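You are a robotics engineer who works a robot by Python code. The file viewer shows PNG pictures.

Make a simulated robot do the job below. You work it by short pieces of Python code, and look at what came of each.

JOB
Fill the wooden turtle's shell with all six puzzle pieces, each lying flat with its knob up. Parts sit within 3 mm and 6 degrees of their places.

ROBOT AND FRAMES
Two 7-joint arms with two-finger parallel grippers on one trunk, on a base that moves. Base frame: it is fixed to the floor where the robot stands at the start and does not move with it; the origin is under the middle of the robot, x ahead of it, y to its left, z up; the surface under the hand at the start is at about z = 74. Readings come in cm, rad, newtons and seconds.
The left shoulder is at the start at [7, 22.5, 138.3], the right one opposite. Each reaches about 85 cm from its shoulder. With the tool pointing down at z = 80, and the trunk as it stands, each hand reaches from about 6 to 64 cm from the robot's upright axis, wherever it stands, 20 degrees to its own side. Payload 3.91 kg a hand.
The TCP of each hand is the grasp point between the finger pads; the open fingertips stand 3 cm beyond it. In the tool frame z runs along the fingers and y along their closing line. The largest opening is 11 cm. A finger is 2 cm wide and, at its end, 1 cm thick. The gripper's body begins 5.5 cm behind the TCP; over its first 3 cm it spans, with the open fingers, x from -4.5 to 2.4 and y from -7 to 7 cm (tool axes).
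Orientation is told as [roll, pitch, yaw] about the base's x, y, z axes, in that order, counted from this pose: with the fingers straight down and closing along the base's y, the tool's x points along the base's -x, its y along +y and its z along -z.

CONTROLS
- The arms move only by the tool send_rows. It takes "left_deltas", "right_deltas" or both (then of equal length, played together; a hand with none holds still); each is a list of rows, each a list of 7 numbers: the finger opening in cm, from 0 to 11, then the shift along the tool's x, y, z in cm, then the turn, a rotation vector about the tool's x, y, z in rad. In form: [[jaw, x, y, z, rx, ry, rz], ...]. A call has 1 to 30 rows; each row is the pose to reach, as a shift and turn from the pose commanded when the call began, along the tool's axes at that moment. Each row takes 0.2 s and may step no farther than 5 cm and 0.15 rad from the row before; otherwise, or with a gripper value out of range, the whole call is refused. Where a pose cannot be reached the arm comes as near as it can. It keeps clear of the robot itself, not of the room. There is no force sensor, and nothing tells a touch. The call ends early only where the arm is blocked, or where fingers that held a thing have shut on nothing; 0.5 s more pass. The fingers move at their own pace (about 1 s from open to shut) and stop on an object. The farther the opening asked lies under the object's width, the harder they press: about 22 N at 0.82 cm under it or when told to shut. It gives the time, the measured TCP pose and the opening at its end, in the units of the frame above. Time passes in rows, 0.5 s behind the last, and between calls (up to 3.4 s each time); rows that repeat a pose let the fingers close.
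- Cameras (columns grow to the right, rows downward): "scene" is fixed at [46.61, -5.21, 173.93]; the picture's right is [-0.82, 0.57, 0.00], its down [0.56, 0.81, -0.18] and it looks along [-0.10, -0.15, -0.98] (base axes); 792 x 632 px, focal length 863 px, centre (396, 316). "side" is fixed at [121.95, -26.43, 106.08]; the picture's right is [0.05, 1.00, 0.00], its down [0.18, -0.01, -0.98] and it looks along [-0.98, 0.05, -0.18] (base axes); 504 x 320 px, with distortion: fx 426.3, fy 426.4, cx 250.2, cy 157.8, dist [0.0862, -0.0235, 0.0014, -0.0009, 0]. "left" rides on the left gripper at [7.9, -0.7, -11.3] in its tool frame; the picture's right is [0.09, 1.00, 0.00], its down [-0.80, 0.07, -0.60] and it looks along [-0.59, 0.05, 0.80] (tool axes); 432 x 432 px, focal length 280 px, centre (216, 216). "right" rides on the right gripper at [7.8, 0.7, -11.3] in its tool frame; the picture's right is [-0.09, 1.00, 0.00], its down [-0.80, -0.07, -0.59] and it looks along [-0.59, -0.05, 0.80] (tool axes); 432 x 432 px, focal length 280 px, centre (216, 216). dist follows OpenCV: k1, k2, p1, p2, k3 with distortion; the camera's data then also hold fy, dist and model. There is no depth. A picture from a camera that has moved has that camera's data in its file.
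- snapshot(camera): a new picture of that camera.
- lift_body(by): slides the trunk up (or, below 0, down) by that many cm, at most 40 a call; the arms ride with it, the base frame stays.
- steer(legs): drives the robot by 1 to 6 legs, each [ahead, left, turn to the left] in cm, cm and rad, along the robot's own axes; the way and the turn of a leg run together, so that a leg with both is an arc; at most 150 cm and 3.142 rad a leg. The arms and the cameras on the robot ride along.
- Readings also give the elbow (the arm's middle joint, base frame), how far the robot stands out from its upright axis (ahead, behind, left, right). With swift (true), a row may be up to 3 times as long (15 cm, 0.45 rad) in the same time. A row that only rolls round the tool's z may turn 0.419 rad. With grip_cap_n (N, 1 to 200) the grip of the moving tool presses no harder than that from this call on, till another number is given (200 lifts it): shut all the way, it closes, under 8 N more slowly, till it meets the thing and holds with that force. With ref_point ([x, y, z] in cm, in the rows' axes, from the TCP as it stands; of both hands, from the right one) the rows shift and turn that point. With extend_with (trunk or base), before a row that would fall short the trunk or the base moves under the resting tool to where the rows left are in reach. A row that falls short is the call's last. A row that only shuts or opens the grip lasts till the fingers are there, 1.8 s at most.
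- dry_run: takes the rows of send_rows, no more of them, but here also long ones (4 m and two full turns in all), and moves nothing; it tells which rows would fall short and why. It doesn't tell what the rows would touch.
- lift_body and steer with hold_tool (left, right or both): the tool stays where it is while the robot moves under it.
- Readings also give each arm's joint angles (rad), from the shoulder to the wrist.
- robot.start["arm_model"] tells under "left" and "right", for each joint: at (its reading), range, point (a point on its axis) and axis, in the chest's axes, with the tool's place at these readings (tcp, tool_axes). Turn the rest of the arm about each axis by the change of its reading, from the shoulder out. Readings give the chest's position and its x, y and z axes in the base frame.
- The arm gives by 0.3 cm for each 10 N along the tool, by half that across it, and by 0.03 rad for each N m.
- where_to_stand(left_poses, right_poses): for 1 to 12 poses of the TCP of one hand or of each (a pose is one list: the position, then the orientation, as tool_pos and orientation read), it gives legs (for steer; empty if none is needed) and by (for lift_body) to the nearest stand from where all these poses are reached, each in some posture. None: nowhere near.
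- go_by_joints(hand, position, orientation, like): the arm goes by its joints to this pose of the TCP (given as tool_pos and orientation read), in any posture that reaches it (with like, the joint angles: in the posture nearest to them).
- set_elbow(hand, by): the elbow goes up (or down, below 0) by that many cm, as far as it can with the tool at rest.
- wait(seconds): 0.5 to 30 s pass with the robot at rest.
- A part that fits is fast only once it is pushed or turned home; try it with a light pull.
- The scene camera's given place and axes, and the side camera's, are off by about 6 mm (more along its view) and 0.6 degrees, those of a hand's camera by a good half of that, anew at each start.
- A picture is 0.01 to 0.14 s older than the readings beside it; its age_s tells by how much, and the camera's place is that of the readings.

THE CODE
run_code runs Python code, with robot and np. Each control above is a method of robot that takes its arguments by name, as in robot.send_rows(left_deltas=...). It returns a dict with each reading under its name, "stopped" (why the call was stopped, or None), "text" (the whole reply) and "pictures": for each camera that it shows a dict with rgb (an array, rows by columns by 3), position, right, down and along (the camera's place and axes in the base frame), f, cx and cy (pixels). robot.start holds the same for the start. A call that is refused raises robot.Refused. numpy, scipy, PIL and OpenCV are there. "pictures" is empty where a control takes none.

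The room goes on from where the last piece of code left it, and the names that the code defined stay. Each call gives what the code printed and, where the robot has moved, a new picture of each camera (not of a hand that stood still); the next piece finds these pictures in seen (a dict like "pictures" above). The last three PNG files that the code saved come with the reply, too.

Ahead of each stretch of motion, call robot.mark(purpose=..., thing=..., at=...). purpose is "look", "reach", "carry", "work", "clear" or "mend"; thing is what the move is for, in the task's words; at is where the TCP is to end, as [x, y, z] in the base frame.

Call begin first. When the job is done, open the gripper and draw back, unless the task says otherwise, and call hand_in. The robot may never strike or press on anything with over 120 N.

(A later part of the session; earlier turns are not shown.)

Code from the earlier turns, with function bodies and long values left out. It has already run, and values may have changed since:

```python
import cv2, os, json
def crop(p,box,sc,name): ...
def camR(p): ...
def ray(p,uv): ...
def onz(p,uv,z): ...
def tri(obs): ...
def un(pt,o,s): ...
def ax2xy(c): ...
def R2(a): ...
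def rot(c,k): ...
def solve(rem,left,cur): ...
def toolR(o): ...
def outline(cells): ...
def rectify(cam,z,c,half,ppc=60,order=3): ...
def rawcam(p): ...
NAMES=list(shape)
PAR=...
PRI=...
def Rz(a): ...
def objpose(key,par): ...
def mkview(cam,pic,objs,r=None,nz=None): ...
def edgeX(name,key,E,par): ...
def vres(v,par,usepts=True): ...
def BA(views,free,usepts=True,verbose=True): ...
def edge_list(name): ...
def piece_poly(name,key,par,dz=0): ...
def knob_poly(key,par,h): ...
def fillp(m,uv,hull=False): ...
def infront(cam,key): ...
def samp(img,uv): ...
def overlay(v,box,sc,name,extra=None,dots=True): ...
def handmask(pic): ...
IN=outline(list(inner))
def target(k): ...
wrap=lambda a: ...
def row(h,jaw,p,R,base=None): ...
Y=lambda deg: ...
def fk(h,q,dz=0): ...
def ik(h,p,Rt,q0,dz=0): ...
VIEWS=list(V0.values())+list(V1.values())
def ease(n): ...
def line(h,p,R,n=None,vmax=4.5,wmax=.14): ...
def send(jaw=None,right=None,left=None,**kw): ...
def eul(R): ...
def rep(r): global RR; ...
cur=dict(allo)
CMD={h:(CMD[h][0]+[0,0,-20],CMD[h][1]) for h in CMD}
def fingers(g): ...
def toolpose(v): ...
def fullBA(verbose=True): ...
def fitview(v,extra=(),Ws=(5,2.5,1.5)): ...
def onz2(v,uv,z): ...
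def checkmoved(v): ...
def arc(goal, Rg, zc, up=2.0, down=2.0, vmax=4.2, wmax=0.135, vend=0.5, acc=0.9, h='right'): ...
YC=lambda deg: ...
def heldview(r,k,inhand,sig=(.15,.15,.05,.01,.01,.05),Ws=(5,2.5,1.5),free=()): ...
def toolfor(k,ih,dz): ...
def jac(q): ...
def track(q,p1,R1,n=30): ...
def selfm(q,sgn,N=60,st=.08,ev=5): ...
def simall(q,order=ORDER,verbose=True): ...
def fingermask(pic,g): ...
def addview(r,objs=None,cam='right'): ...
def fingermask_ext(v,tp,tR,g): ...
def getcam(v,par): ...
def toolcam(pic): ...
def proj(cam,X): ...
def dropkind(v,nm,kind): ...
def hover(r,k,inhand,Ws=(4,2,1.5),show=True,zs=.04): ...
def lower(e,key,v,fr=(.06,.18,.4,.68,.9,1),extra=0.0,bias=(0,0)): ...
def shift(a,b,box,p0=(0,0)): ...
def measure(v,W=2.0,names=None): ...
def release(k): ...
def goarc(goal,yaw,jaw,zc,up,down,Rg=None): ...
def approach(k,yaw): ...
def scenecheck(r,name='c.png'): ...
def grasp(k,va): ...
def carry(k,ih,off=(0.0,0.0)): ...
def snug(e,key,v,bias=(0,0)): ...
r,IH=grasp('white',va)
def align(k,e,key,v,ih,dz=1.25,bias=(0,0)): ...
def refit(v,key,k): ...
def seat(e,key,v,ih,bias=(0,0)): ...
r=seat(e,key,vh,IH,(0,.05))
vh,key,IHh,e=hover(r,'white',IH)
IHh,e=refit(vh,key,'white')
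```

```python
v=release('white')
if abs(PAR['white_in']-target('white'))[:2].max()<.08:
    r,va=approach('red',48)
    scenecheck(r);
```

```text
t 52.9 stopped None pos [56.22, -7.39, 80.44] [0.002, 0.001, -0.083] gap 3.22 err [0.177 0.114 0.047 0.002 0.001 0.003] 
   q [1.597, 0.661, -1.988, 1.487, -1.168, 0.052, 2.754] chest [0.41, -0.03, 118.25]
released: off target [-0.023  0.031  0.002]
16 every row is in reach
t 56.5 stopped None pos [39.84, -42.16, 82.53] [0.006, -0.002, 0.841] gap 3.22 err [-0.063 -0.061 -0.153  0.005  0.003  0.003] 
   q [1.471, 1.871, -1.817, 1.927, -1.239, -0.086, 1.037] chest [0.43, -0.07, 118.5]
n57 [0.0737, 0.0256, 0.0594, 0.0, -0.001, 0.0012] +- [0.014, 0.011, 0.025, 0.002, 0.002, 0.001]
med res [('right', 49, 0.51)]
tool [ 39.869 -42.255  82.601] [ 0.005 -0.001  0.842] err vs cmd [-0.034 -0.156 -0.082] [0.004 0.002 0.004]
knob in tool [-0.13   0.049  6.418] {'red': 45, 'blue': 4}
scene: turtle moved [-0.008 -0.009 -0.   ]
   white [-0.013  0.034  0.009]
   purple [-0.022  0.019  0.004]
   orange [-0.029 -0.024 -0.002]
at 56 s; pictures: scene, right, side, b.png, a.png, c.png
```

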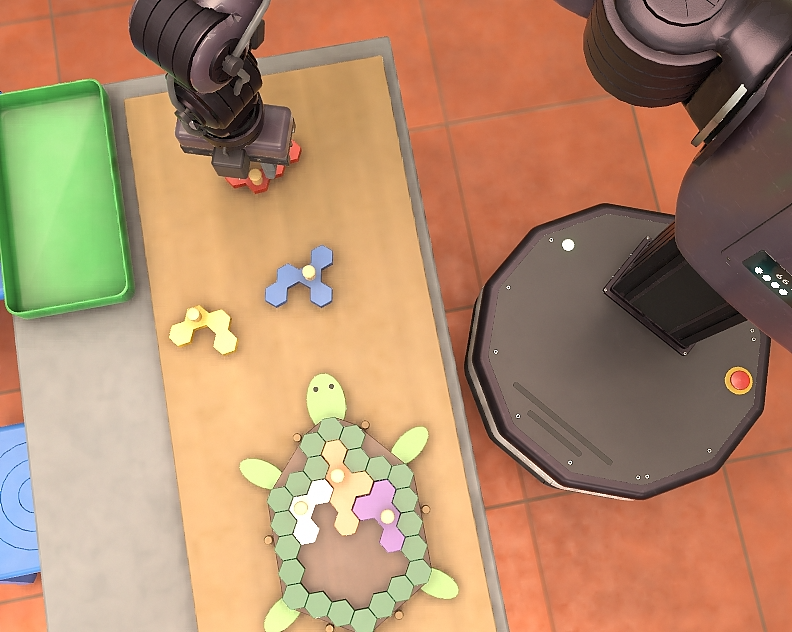

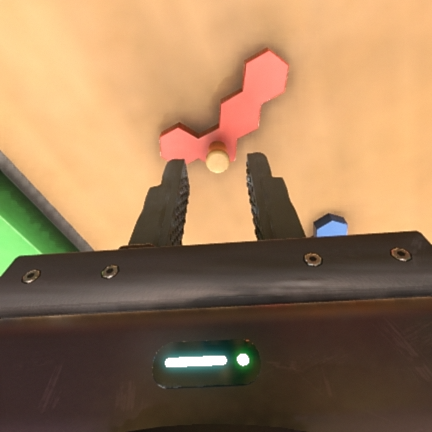

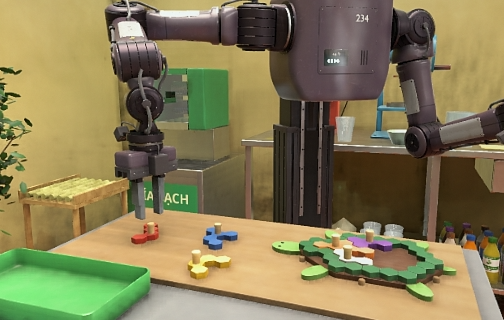

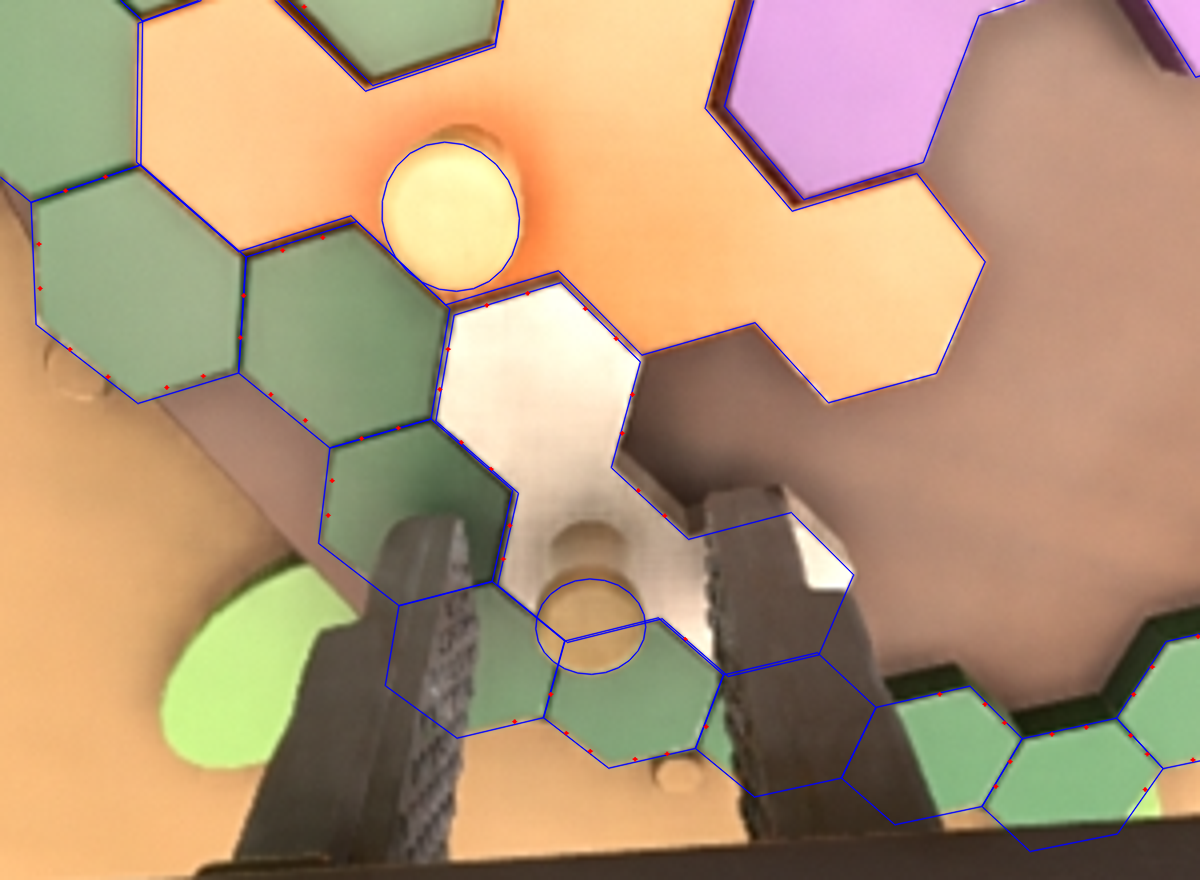

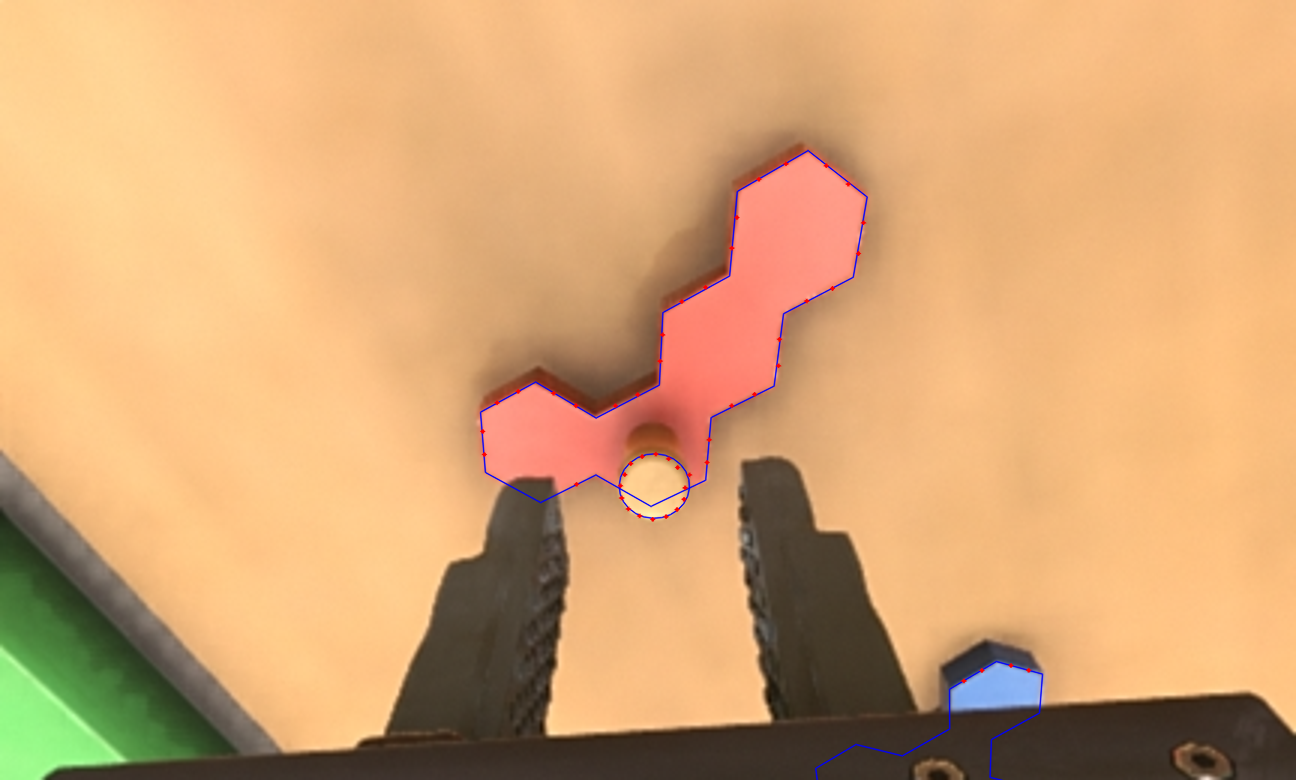

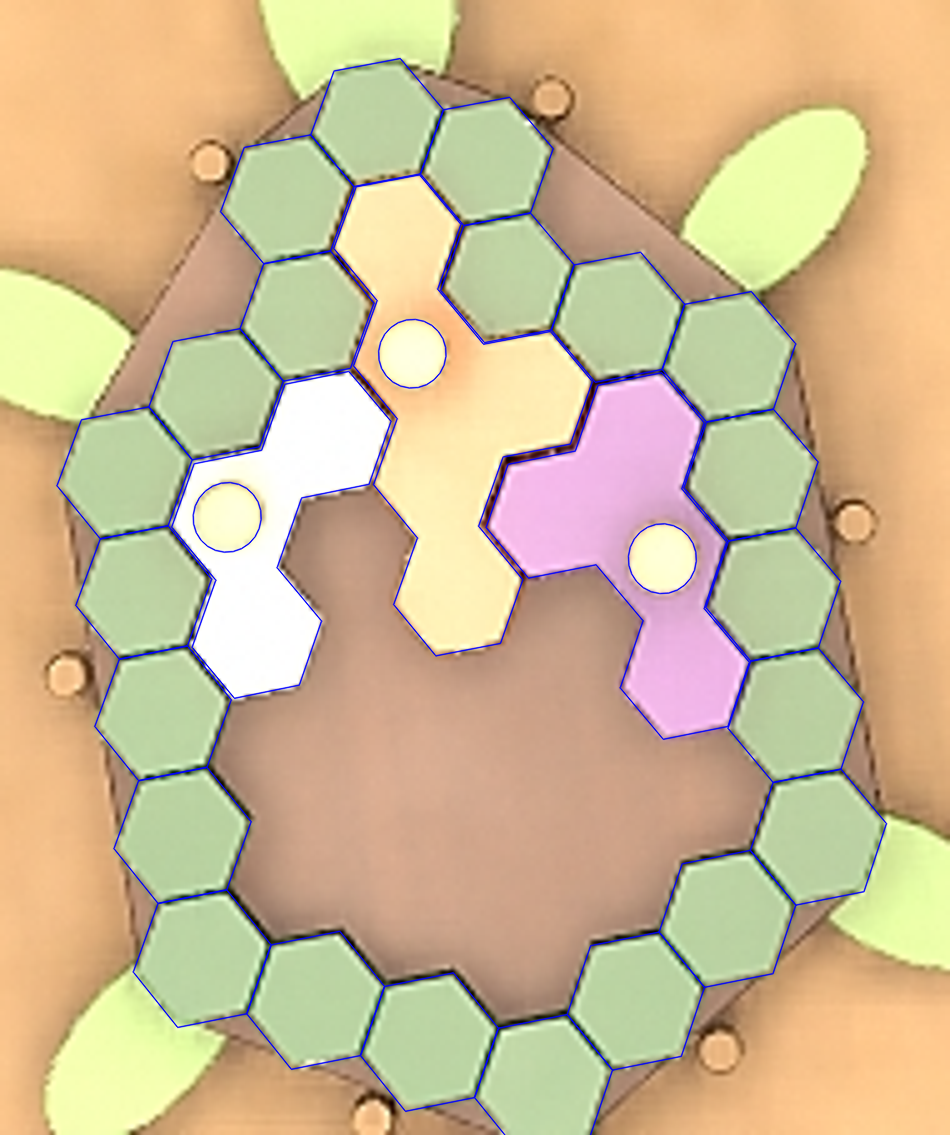

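```python
def carry(k,ih,off=(0.0,0.0)):
    gp,Rg=toolfor(k,ih,0);robot.mark(purpose='carry',thing=k+' puzzle piece',at=gp.tolist())
    yaw=np.degrees(eul(Rg)[2]);Rg=Y(yaw)
    g=np.r_[target(k)[:2]+off,PAR['zq'][0]+1.4]-Rg@ih[0];print(g,yaw)
    path=arc(g+[0,0,.3],Rg,86,up=3.0,down=1.6,vend=.3)+[(g+[0,0,.1],Rg),(g,Rg)]
    dr=robot.dry_run(right_deltas=[row('right',0,p,R) for p,R in path])['text'];print(len(path),dr)
    assert dr.startswith('every')
    return send(0,right=path)
r,IH=grasp('red',va)
assert 1.1<r['right_finger_gap']<1.6
r=carry('red',IH,(-.08,.02))
vh,key,IHh,e=hover(r,'red',IH)
IHh,e=refit(vh,key,'red')
```

```text
t 57.6 stopped None pos [39.98, -41.97, 79.52] [0.001, 0.001, 0.839] gap 3.22 err [ 0.042 -0.027 -0.113 -0.     0.001  0.001] 
   q [1.428, 1.82, -1.887, 1.887, -1.126, -0.101, 1.037] chest [0.43, -0.06, 118.5]
n58 [0.0848, 0.0102, 0.0723, 0.0006, 0.0004, 0.0008] +- [0.01, 0.011, 0.026, 0.002, 0.002, 0.001]
med res [('right', 39, 1.23)]
tool [ 39.98  -42.092  79.664] [ 0.004 -0.001  0.839] err vs cmd [ 0.043 -0.149  0.031] [0.003 0.002 0.002]
knob in tool [0.059 0.039 3.481] {'red': 39}
t 58.6 stopped None pos [39.99, -41.98, 79.52] [0.003, 0.001, 0.839] gap 1.34 err [ 0.052 -0.037 -0.113  0.001  0.003  0.001] 
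   q [1.428, 1.819, -1.887, 1.885, -1.126, -0.099, 1.037] chest [0.42, -0.06, 118.5]
in hand [0.061 0.032 3.478] turned [ 0.004 -0.001  0.002]
[56.26   3.866 81.983] 43.484495293817446
21 every row is in reach
t 63.8 stopped None pos [56.25, 3.85, 81.92] [0.007, -0.002, 0.758] gap 1.34 err [-0.01  -0.016 -0.063  0.006  0.003 -0.001] 
   q [1.614, 0.333, -1.988, 1.281, -1.187, 0.152, 2.053] chest [0.38, 0.11, 118.3]
hred50 [56.216, 3.7663, 78.5666, -0.0078, -0.0013, -0.9473] +- [0.007, 0.011, 0.019, 0.005, 0.005, 0.003]
med res [('right', 80, 0.7), ('side', 16, 0.5)]
tool [56.284  3.844 81.911] [ 0.004 -0.001  0.759] err vs cmd [ 0.023 -0.022 -0.072] [ 0.004  0.002 -0.   ]
in hand [ 0.107 -0.024  3.344] change [ 0.046 -0.056 -0.133] [0.003 0.006 0.01 ] {'rim': 55, 'red': 25}
PIECE-TARGET [-0.058 -0.061  1.462 -0.01 ]
hred50 [56.2211, 3.7808, 78.5538, -0.01, -0.0021, -0.9458] +- [0.008, 0.012, 0.021, 0.006, 0.005, 0.003]
bright [0.2252] +- [0.106]
bside [0.0868] +- [0.118]
med res [('right', 25, 0.71), ('side', 16, 0.56)]
REFIT in hand [ 0.093 -0.017  3.357] PIECE-TARGET [-0.053 -0.047  1.449 -0.009]
at 64 s; pictures: scene, right, side, a.png, b.png
```

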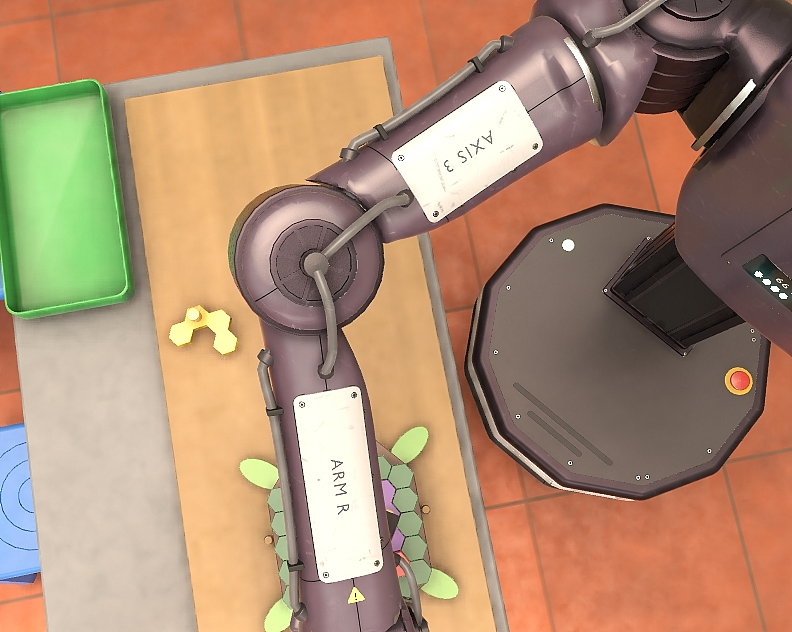

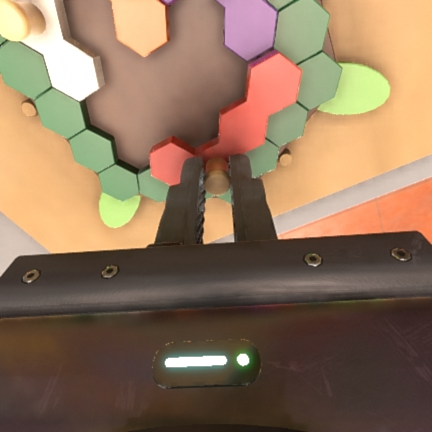

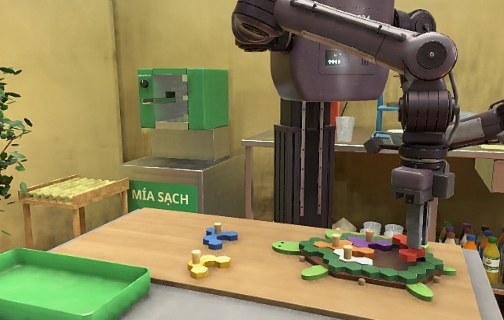

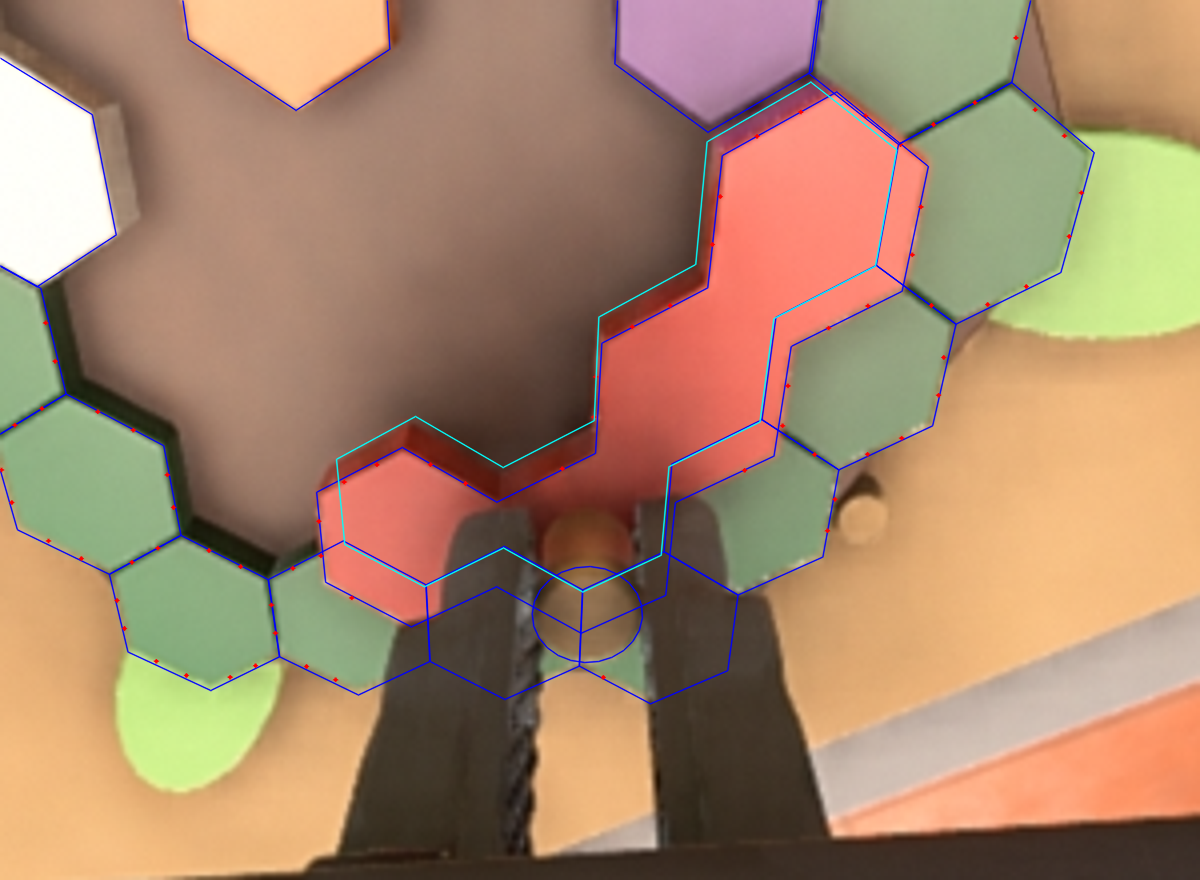

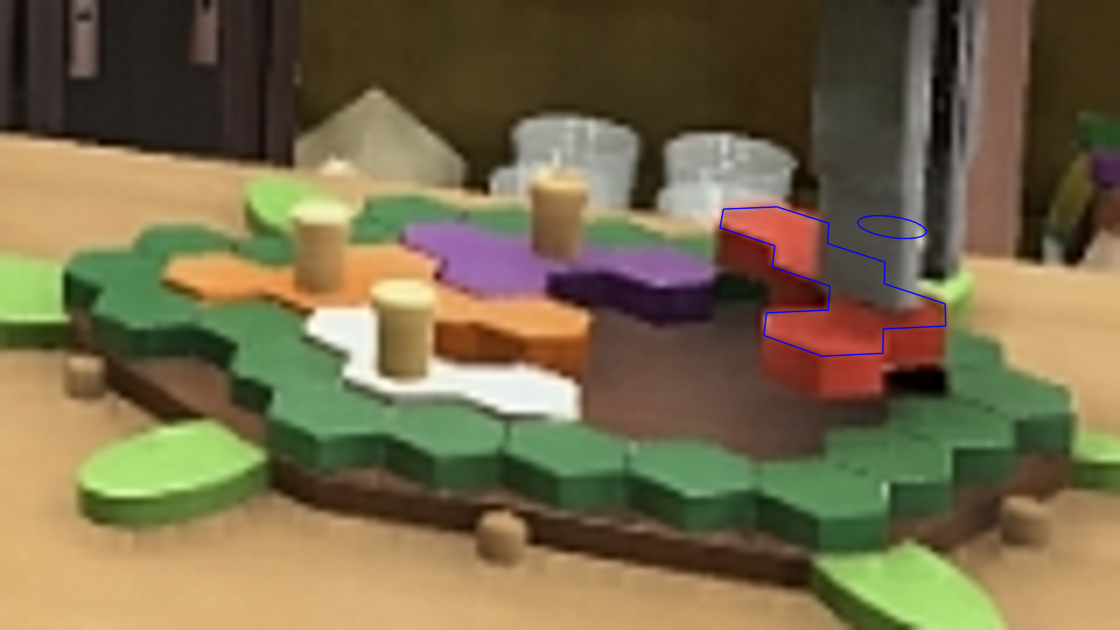

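```python
IH=(IHh[0]*.7+IH[0]*.3,IHh[1])
r=seat(e,key,vh,IH,(-.015,-.015))
vh,key,IHh,e=hover(r,'red',IH)
IHh,e=refit(vh,key,'red')
```

```text
t 65.5 stopped None pos [56.28, 3.81, 80.44] [0.005, -0.001, 0.767] gap 1.34 err [-0.018 -0.089 -0.058  0.004  0.003 -0.001] 
   q [1.587, 0.323, -1.997, 1.26, -1.166, 0.14, 2.037] chest [0.39, 0.12, 118.3]
hred52 [56.1698, 3.7792, 77.149, -0.012, -0.001, -0.9366] +- [0.007, 0.009, 0.018, 0.005, 0.004, 0.002]
med res [('right', 26, 0.5), ('side', 16, 0.33)]
tool [56.248  3.851 80.495] [ 0.005 -0.002  0.767] err vs cmd [-0.05  -0.048 -0.003] [ 0.005  0.002 -0.001]
in hand [ 0.114 -0.013  3.346] change [ 0.031 -0.011 -0.048] [ 0.001  0.003 -0.001] {'red': 26}
PIECE-TARGET [-0.105 -0.048  0.044  0.   ]
hred52 [56.1712, 3.7841, 77.1433, -0.013, -0.0016, -0.9361] +- [0.007, 0.011, 0.02, 0.006, 0.004, 0.002]
bright [0.0738] +- [0.095]
bside [0.0668] +- [0.118]
med res [('right', 26, 0.49), ('side', 16, 0.23)]
REFIT in hand [ 0.11  -0.011  3.351] PIECE-TARGET [-0.103 -0.044  0.038  0.001]
at 66 s; pictures: scene, right, side, a.png, b.png
```

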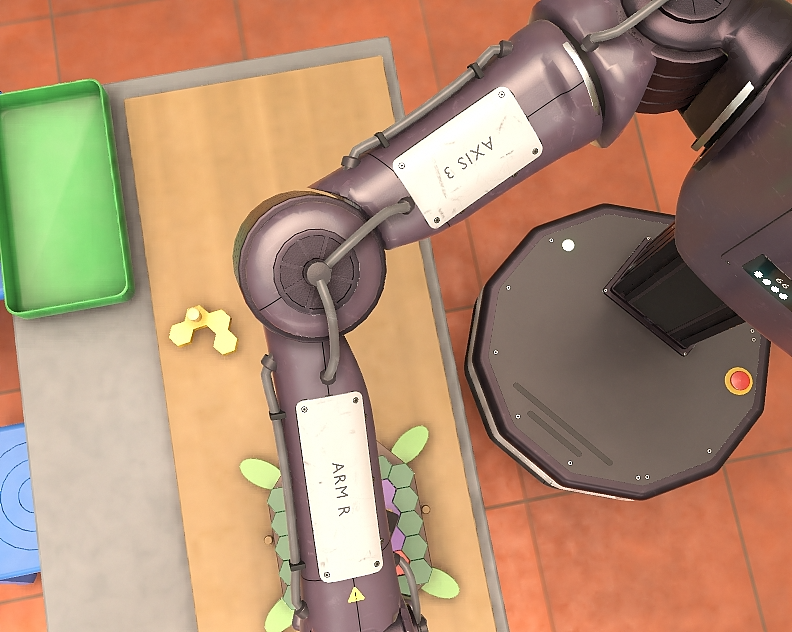

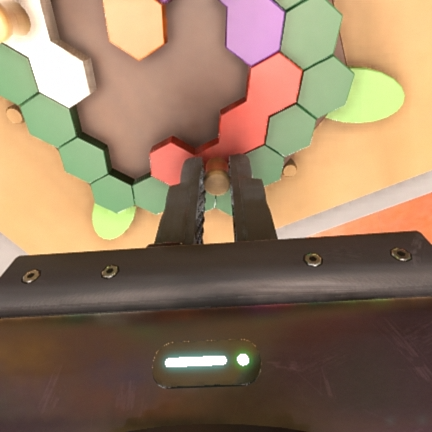

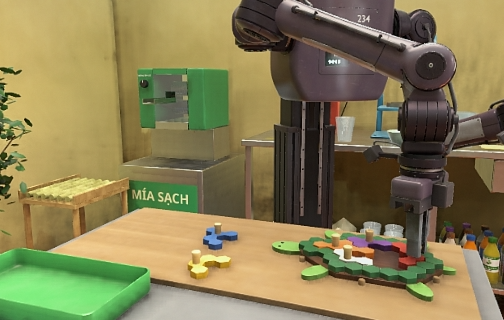

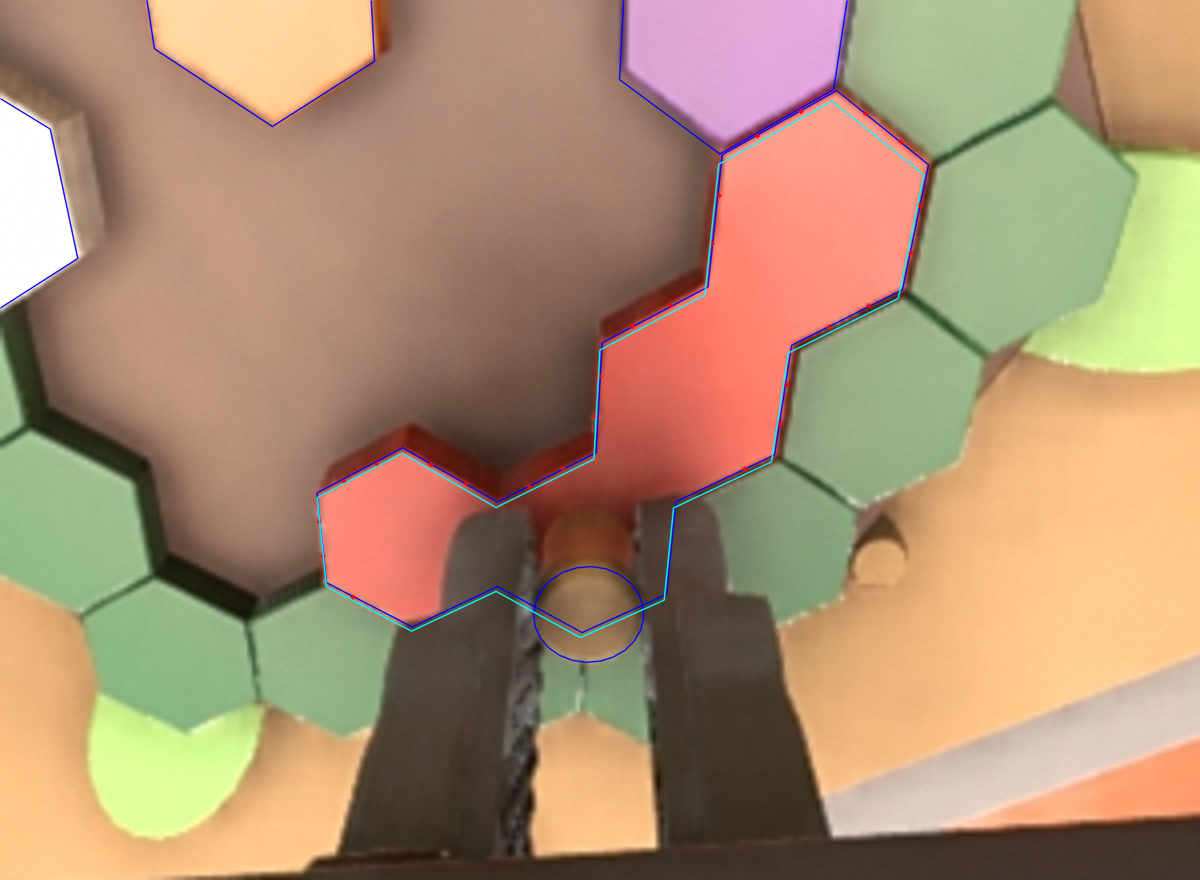

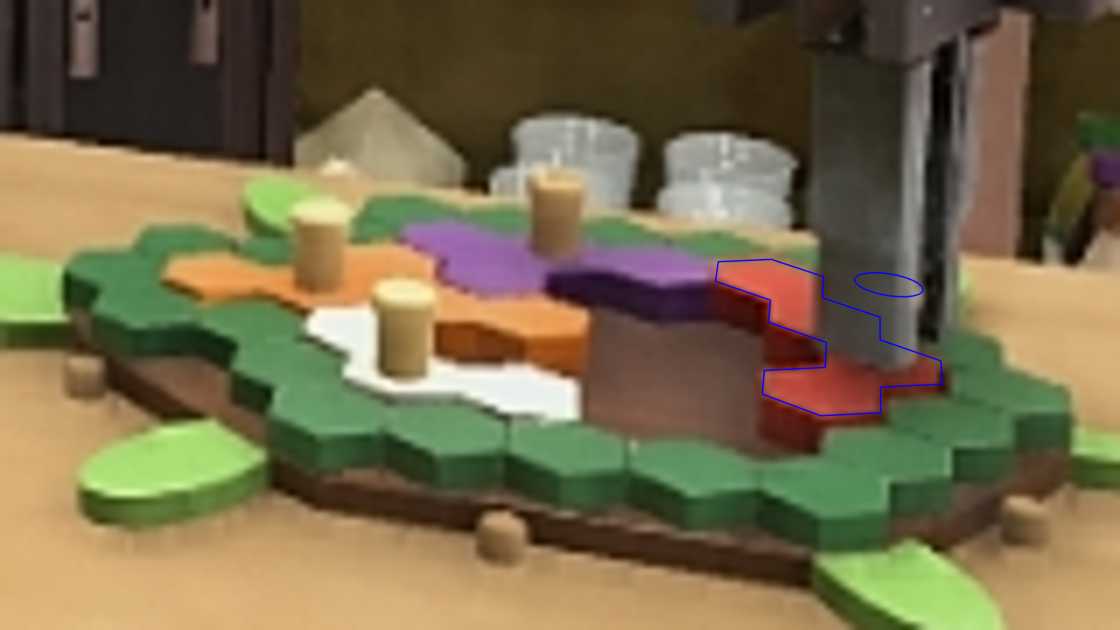

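```python
def infront(cam,key): return key=='T' or (objpose(key,PAR)[0]-cam[0])@cam[1][:,2]>7
vh,key,IHh,e=hover(r,'red',IH)
IHh,e=refit(vh,key,'red')
def others(v):
    for k in NAMES:
        if v['objs'][k].endswith('_in'):
            old=PAR[k+'_in'].copy()
            for W in(3,1.5):
                measure(v,W,[k]);dropkind(v,k,2)
                if k in v['edges'] and len(v['edges'][k]['u'])>=6:
                    PRI[k+'_in']=(old,np.array([.05,.05,.01]));BA([v],[k+'_in'],usepts=False,verbose=False);PRI.pop(k+'_in')
            print('  ',k,len(v['edges'].get(k,{'u':[]})['u']),PAR[k+'_in']-target(k));PAR[k+'_in']=old
others(vh)
```

```text
hred54 [56.2306, 3.7489, 77.1226, -0.0133, -0.0001, -0.9382] +- [0.007, 0.009, 0.018, 0.005, 0.004, 0.002]
med res [('right', 84, 0.6), ('side', 14, 0.28)]
tool [56.313  3.821 80.455] [ 0.005 -0.002  0.764] err vs cmd [ 0.015 -0.078 -0.044] [ 0.005  0.002 -0.003]
in hand [ 0.116 -0.011  3.332] change [ 0.033 -0.008 -0.061] [ 0.002  0.005 -0.002] {'rim': 58, 'red': 26}
PIECE-TARGET [-0.044 -0.079  0.018 -0.001]
hred54 [56.2316, 3.752, 77.1186, -0.0139, -0.0004, -0.9378] +- [0.007, 0.011, 0.021, 0.006, 0.005, 0.002]
bright [0.0474] +- [0.096]
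bside [0.0288] +- [0.123]
med res [('right', 26, 0.43), ('side', 14, 0.32)]
REFIT in hand [ 0.114 -0.01   3.336] PIECE-TARGET [-0.043 -0.076  0.014 -0.001]
   white 13 [-0.043  0.04  -0.003]
   purple 8 [-0.074 -0.022  0.008]
   orange 8 [-0.038 -0.06  -0.002]
at 66 s; pictures: a.png, b.png
```

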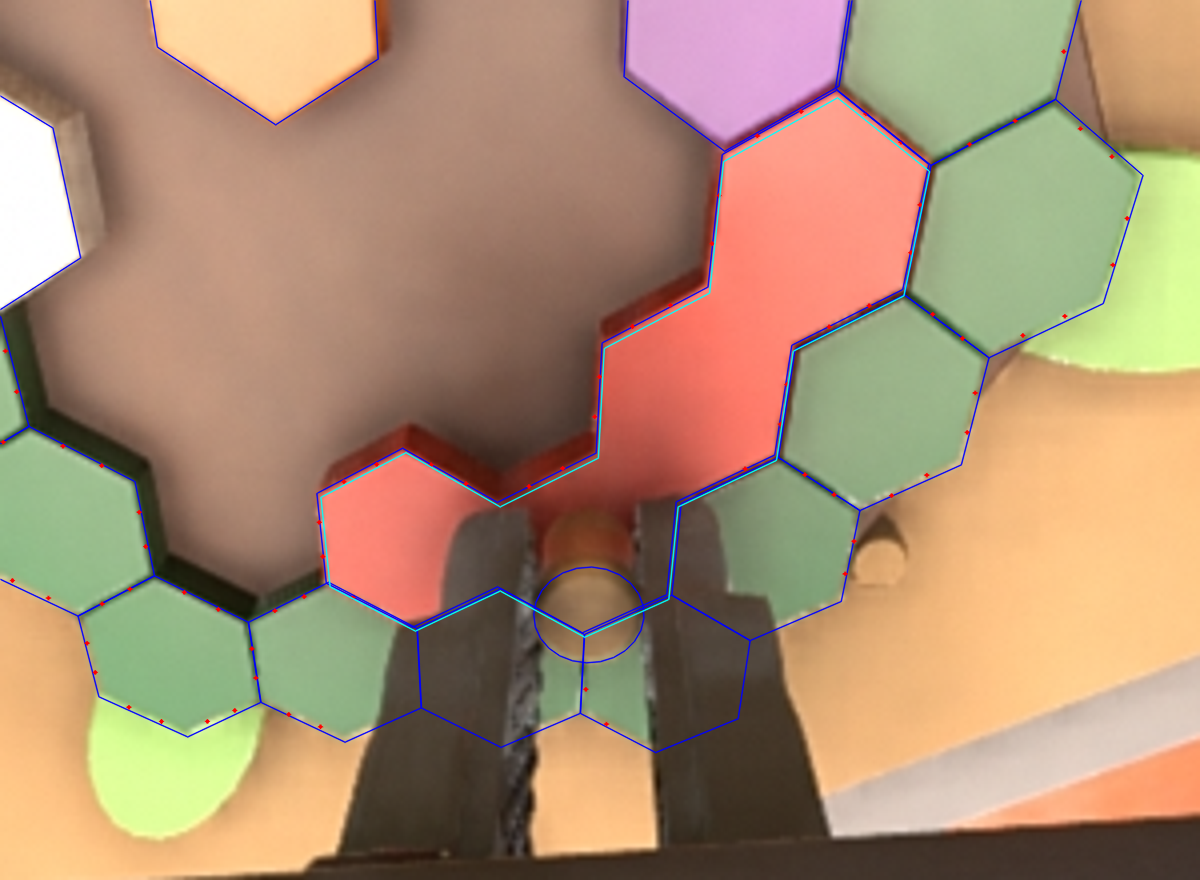

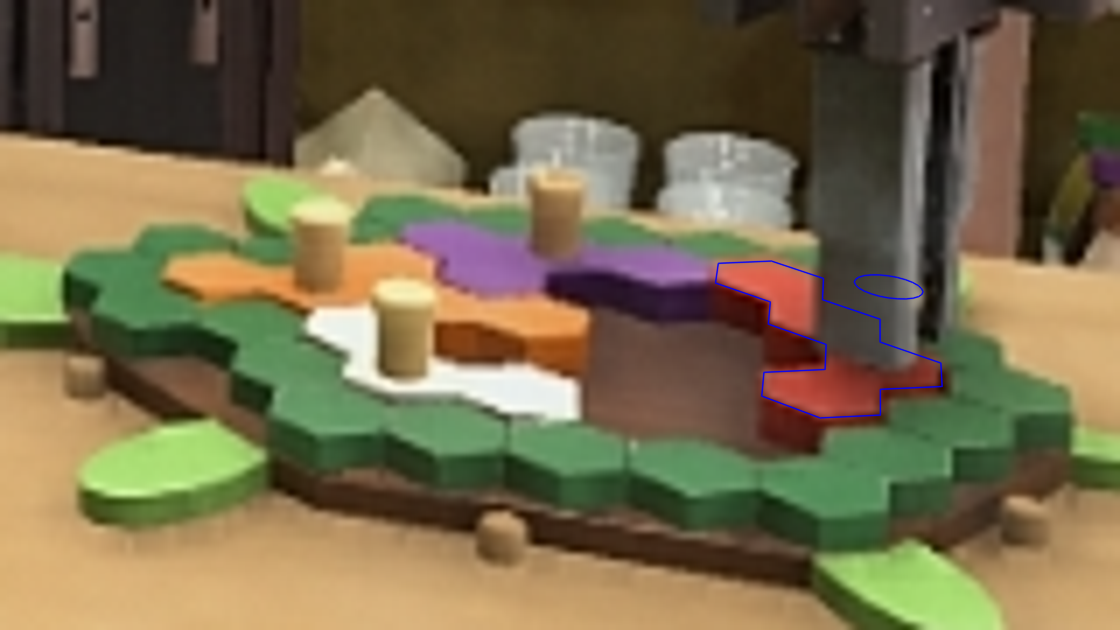

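```python
r=snug(e,key,vh,(0.005,0.005))
vh,key,IHh,e=hover(r,'red',IHh,show=False)
assert e[0]>-.04 and e[1]>-.04
v=release('red')
if abs(PAR['red_in']-target('red'))[:2].max()<.09:
    r,va=approach('blue',80)
    vsc=scenecheck(r)
```

```text
t 66.0 stopped None pos [56.38, 4.0, 80.59] [0.005, 0.001, 0.767] gap 1.34 err [ 0.034  0.021  0.092  0.003  0.004 -0.002] 
   q [1.585, 0.319, -1.997, 1.253, -1.166, 0.143, 2.033] chest [0.38, 0.12, 118.3]
hred56 [56.2837, 3.804, 77.1416, -0.0188, 0.0005, -0.9353] +- [0.007, 0.009, 0.018, 0.005, 0.004, 0.002]
med res [('right', 84, 0.59), ('side', 16, 0.27)]
tool [56.392  3.88  80.453] [ 0.006 -0.001  0.765] err vs cmd [ 0.046 -0.1   -0.045] [ 0.005  0.003 -0.004]
in hand [0.134 0.001 3.312] change [ 0.02   0.011 -0.024] [ 0.004  0.003 -0.002] {'rim': 58, 'red': 26}
PIECE-TARGET [ 0.009 -0.024  0.037  0.002]
t 66.8 stopped None pos [56.17, 4.03, 80.54] [-0.002, -0.002, 0.766] gap 3.25 err [-0.176  0.051  0.042 -0.    -0.003 -0.003] 
   q [1.587, 0.316, -1.998, 1.257, -1.169, 0.134, 2.04] chest [0.38, 0.12, 118.3]
released: off target [-0.046  0.031  0.009]
15 every row is in reach
t 70.9 stopped None pos [41.15, -28.64, 82.75] [0.003, -0.001, 1.396] gap 3.25 err [ 0.029  0.303  0.067  0.002  0.003 -0.   ] 
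   q [1.859, 1.588, -2.199, 2.121, -1.281, -0.178, 0.951] chest [0.31, -0.16, 118.52]
n69 [-0.0579, 0.2023, -0.0026, -0.0003, 0.0014, 0.0013] +- [0.011, 0.014, 0.022, 0.002, 0.001, 0.001]
med res [('right', 75, 0.53)]
tool [ 41.177 -28.671  82.782] [0.006 0.001 1.398] err vs cmd [0.056 0.272 0.099] [0.    0.006 0.001]
knob in tool [ 0.272 -0.029  6.599] {'blue': 53, 'yellow': 22}
scene: turtle moved [-0.024 -0.02   0.003]
   white [-0.007  0.031  0.006]
   purple [-0.027  0.009  0.008]
   red [-0.034  0.033  0.005]
   orange [-0.028 -0.031 -0.002]
at 71 s; pictures: scene, right, side, b.png, a.png, c.png
```

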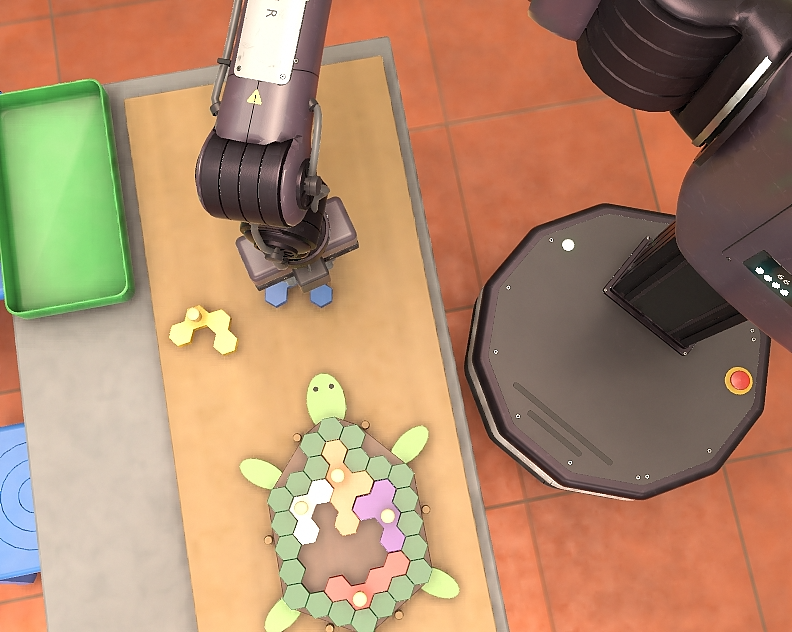

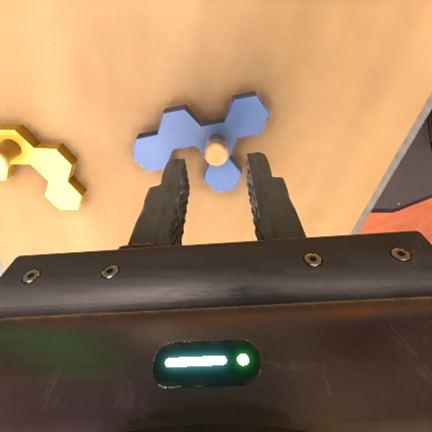

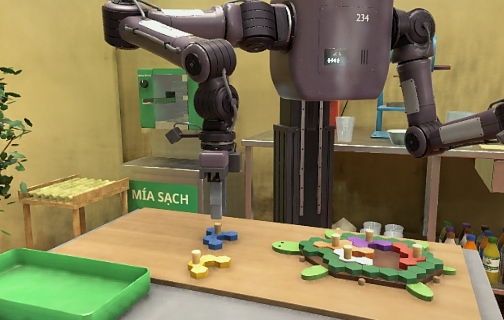

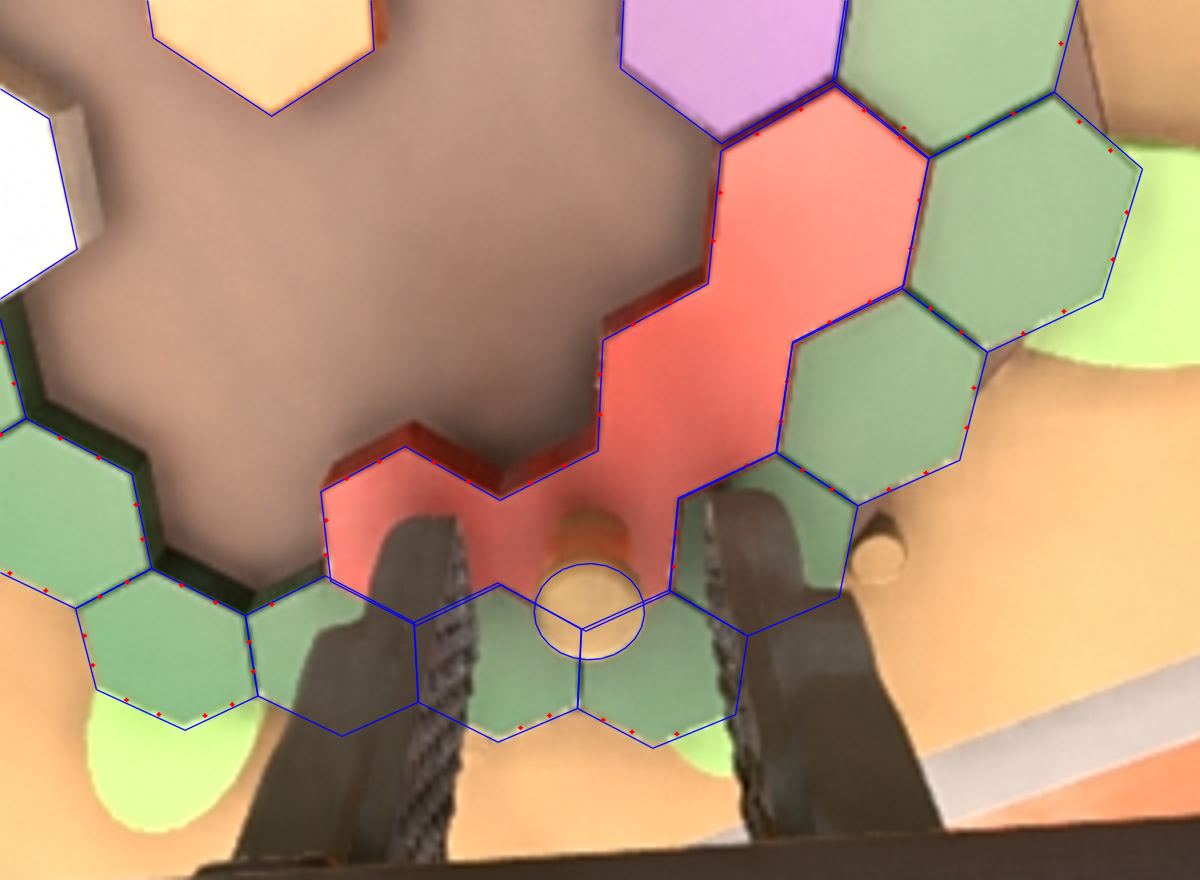

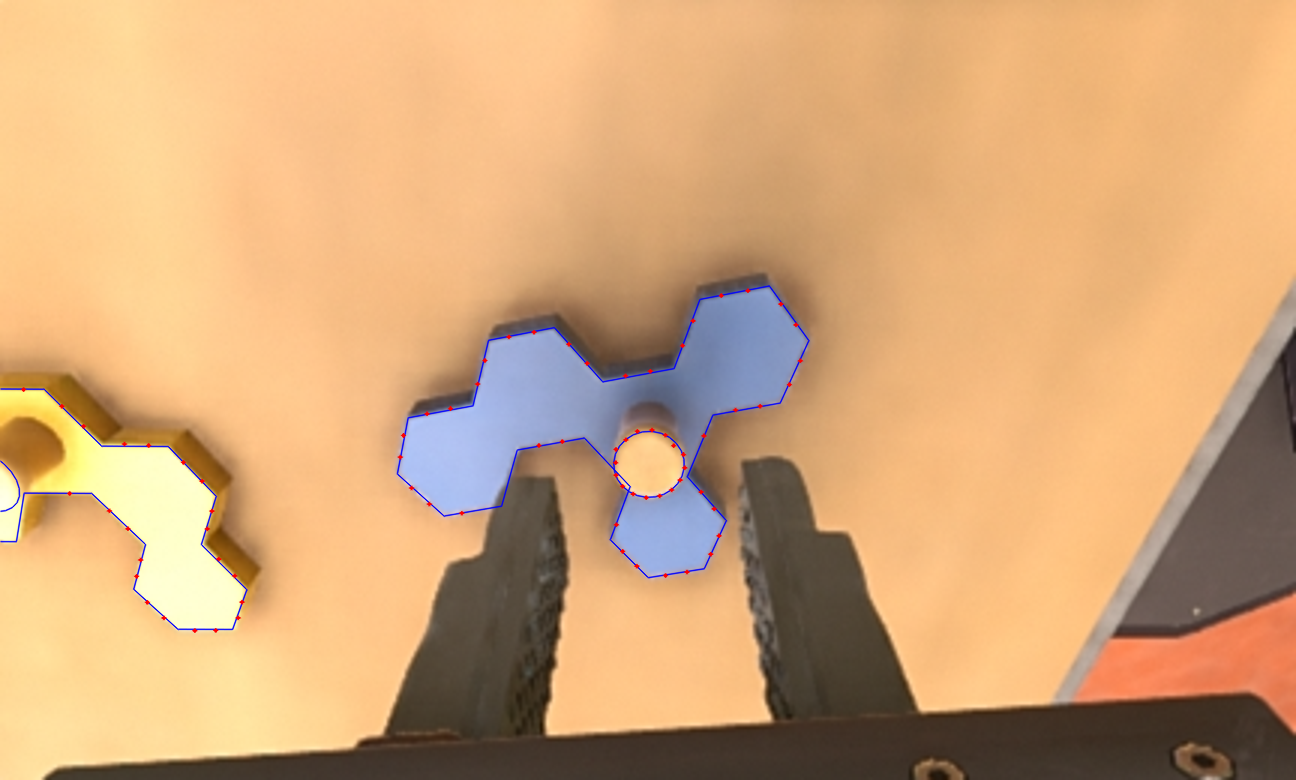

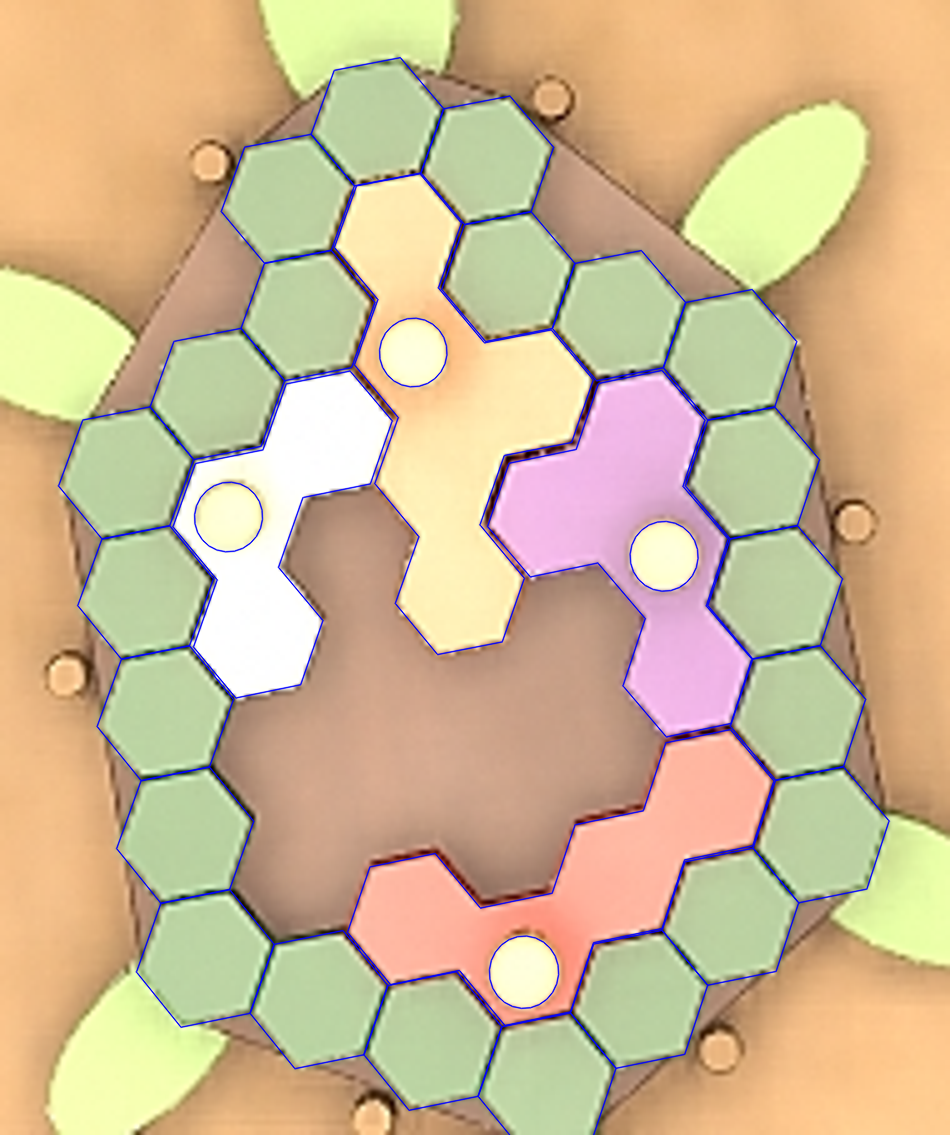

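```python
def adopt(v):
    BA([v],list(v['objs'].values()),usepts=False,verbose=False)
adopt(vsc)
def segdist(Pn,A,B):
    d=B-A;t=np.clip(((Pn[:,None]-A)*d).sum(-1)/(d*d).sum(-1),0,1)
    return np.linalg.norm(Pn[:,None]-(A+t[...,None]*d),axis=-1).min(1)
def sdist(Pn,poly):
    d=segdist(Pn,poly,np.roll(poly,-1,0));c=poly.astype(np.float32)
    return d*np.array([-1 if cv2.pointPolygonTest(c,(float(a),float(b)),False)>0 else 1 for a,b in Pn])
def gaps(k,d):
    par=dict(PAR);par['x_in']=target(k)+d;Pp=piece_poly(k,'x_in',par)[:,:2]
    Pn=np.r_[Pp*.9+np.roll(Pp,1,0)*.1,Pp*.9+np.roll(Pp,-1,0)*.1]
    t,R=objpose('T',PAR);out={'rim':(-sdist(Pn,IN[0]*PAR['pitch'][0]@R[:2,:2].T+t[:2])).min()}
    for o in NAMES:
        if o!=k and cur[o].endswith('_in'): out[o]=sdist(Pn,piece_poly(o,cur[o],PAR)[:,:2]).min()
    return out
from scipy.optimize import minimize
def bestfit(k):
    s=minimize(lambda x:-min(gaps(k,x*[1,1,.2]).values()),[0,0,0],method='Nelder-Mead',options={'initial_simplex':np.r_[np.zeros((1,3)),np.eye(3)*.03],'xatol':1e-3,'fatol':1e-4})
    d=s.x*[1,1,.2];print('best',d,{a:round(float(b),3) for a,b in gaps(k,d).items()},'nominal',{a:round(float(b),3) for a,b in gaps(k,np.zeros(3)).items()});return d
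bb=bestfit('blue')
r,IH=grasp('blue',va)
assert 1.1<r['right_finger_gap']<1.6
r=carry('blue',IH,np.array([-.04,.04])+bb[:2])
vh,key,IHh,e=hover(r,'blue',IH)
IHh,e=refit(vh,key,'blue')
```

```text
best [-0.038 -0.011  0.003] {'rim': 0.078, 'white': 0.078, 'purple': 1.664, 'red': 0.141, 'orange': 0.094} nominal {'rim': 0.062, 'white': 0.078, 'purple': 1.709, 'red': 0.167, 'orange': 0.103}
t 72.2 stopped None pos [41.0, -29.19, 79.5] [0.005, -0.001, 1.396] gap 3.25 err [-0.065  0.026 -0.133  0.002  0.005 -0.   ] 
   q [1.778, 1.555, -2.246, 2.068, -1.152, -0.213, 0.909] chest [0.31, -0.17, 118.52]
n70 [0.1006, 0.048, -0.1262, -0.001, 0.0021, -0.0001] +- [0.007, 0.011, 0.019, 0.002, 0.001, 0.001]
med res [('right', 65, 0.61)]
tool [ 40.964 -29.163  79.438] [0.006 0.002 1.398] err vs cmd [-0.101  0.053 -0.195] [-0.001  0.006  0.001]
knob in tool [-0.248 -0.137  3.254] {'blue': 47, 'yellow': 18}
t 72.9 stopped None pos [41.03, -29.16, 79.51] [0.008, 0.0, 1.397] gap 1.33 err [-0.035  0.056 -0.123  0.001  0.008  0.001] 
   q [1.778, 1.553, -2.246, 2.066, -1.152, -0.209, 0.909] chest [0.31, -0.16, 118.52]
in hand [-0.222 -0.022  3.256] turned [0.003 0.    0.005]
[55.693 -3.183 81.761] 121.3038321360296
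16 every row is in reach
t 77.1 stopped None pos [55.67, -3.41, 81.97] [-0.002, 0.0, 2.119] gap 1.33 err [-0.023 -0.227  0.209  0.001 -0.002  0.002] 
   q [1.651, 0.548, -2.032, 1.471, -1.157, 0.103, 0.654] chest [0.47, 0.18, 118.39]
hblue62 [55.5725, -3.1681, 78.5687, 0.0035, -0.0107, -1.9799] +- [0.007, 0.012, 0.021, 0.004, 0.004, 0.003]
med res [('right', 122, 0.59), ('side', 18, 0.32)]
tool [55.638 -3.355 81.788] [-0.002  0.001  2.118] err vs cmd [-0.054 -0.172  0.026] [ 0.    -0.002  0.001]
in hand [-0.196 -0.035  3.219] change [ 0.026 -0.013 -0.037] [-0.001  0.003  0.   ] {'rim': 96, 'blue': 26}
PIECE-TARGET [-0.102 -0.157  1.464  0.001]
hblue62 [55.5754, -3.1728, 78.5757, 0.004, -0.0106, -1.9801] +- [0.008, 0.013, 0.024, 0.005, 0.005, 0.003]
bright [-0.0713] +- [0.11]
bside [0.0436] +- [0.113]
med res [('right', 26, 0.75), ('side', 18, 0.25)]
REFIT in hand [-0.191 -0.035  3.212] PIECE-TARGET [-0.099 -0.161  1.471  0.001]
at 77 s; pictures: scene, right, side, a.png, b.png
```

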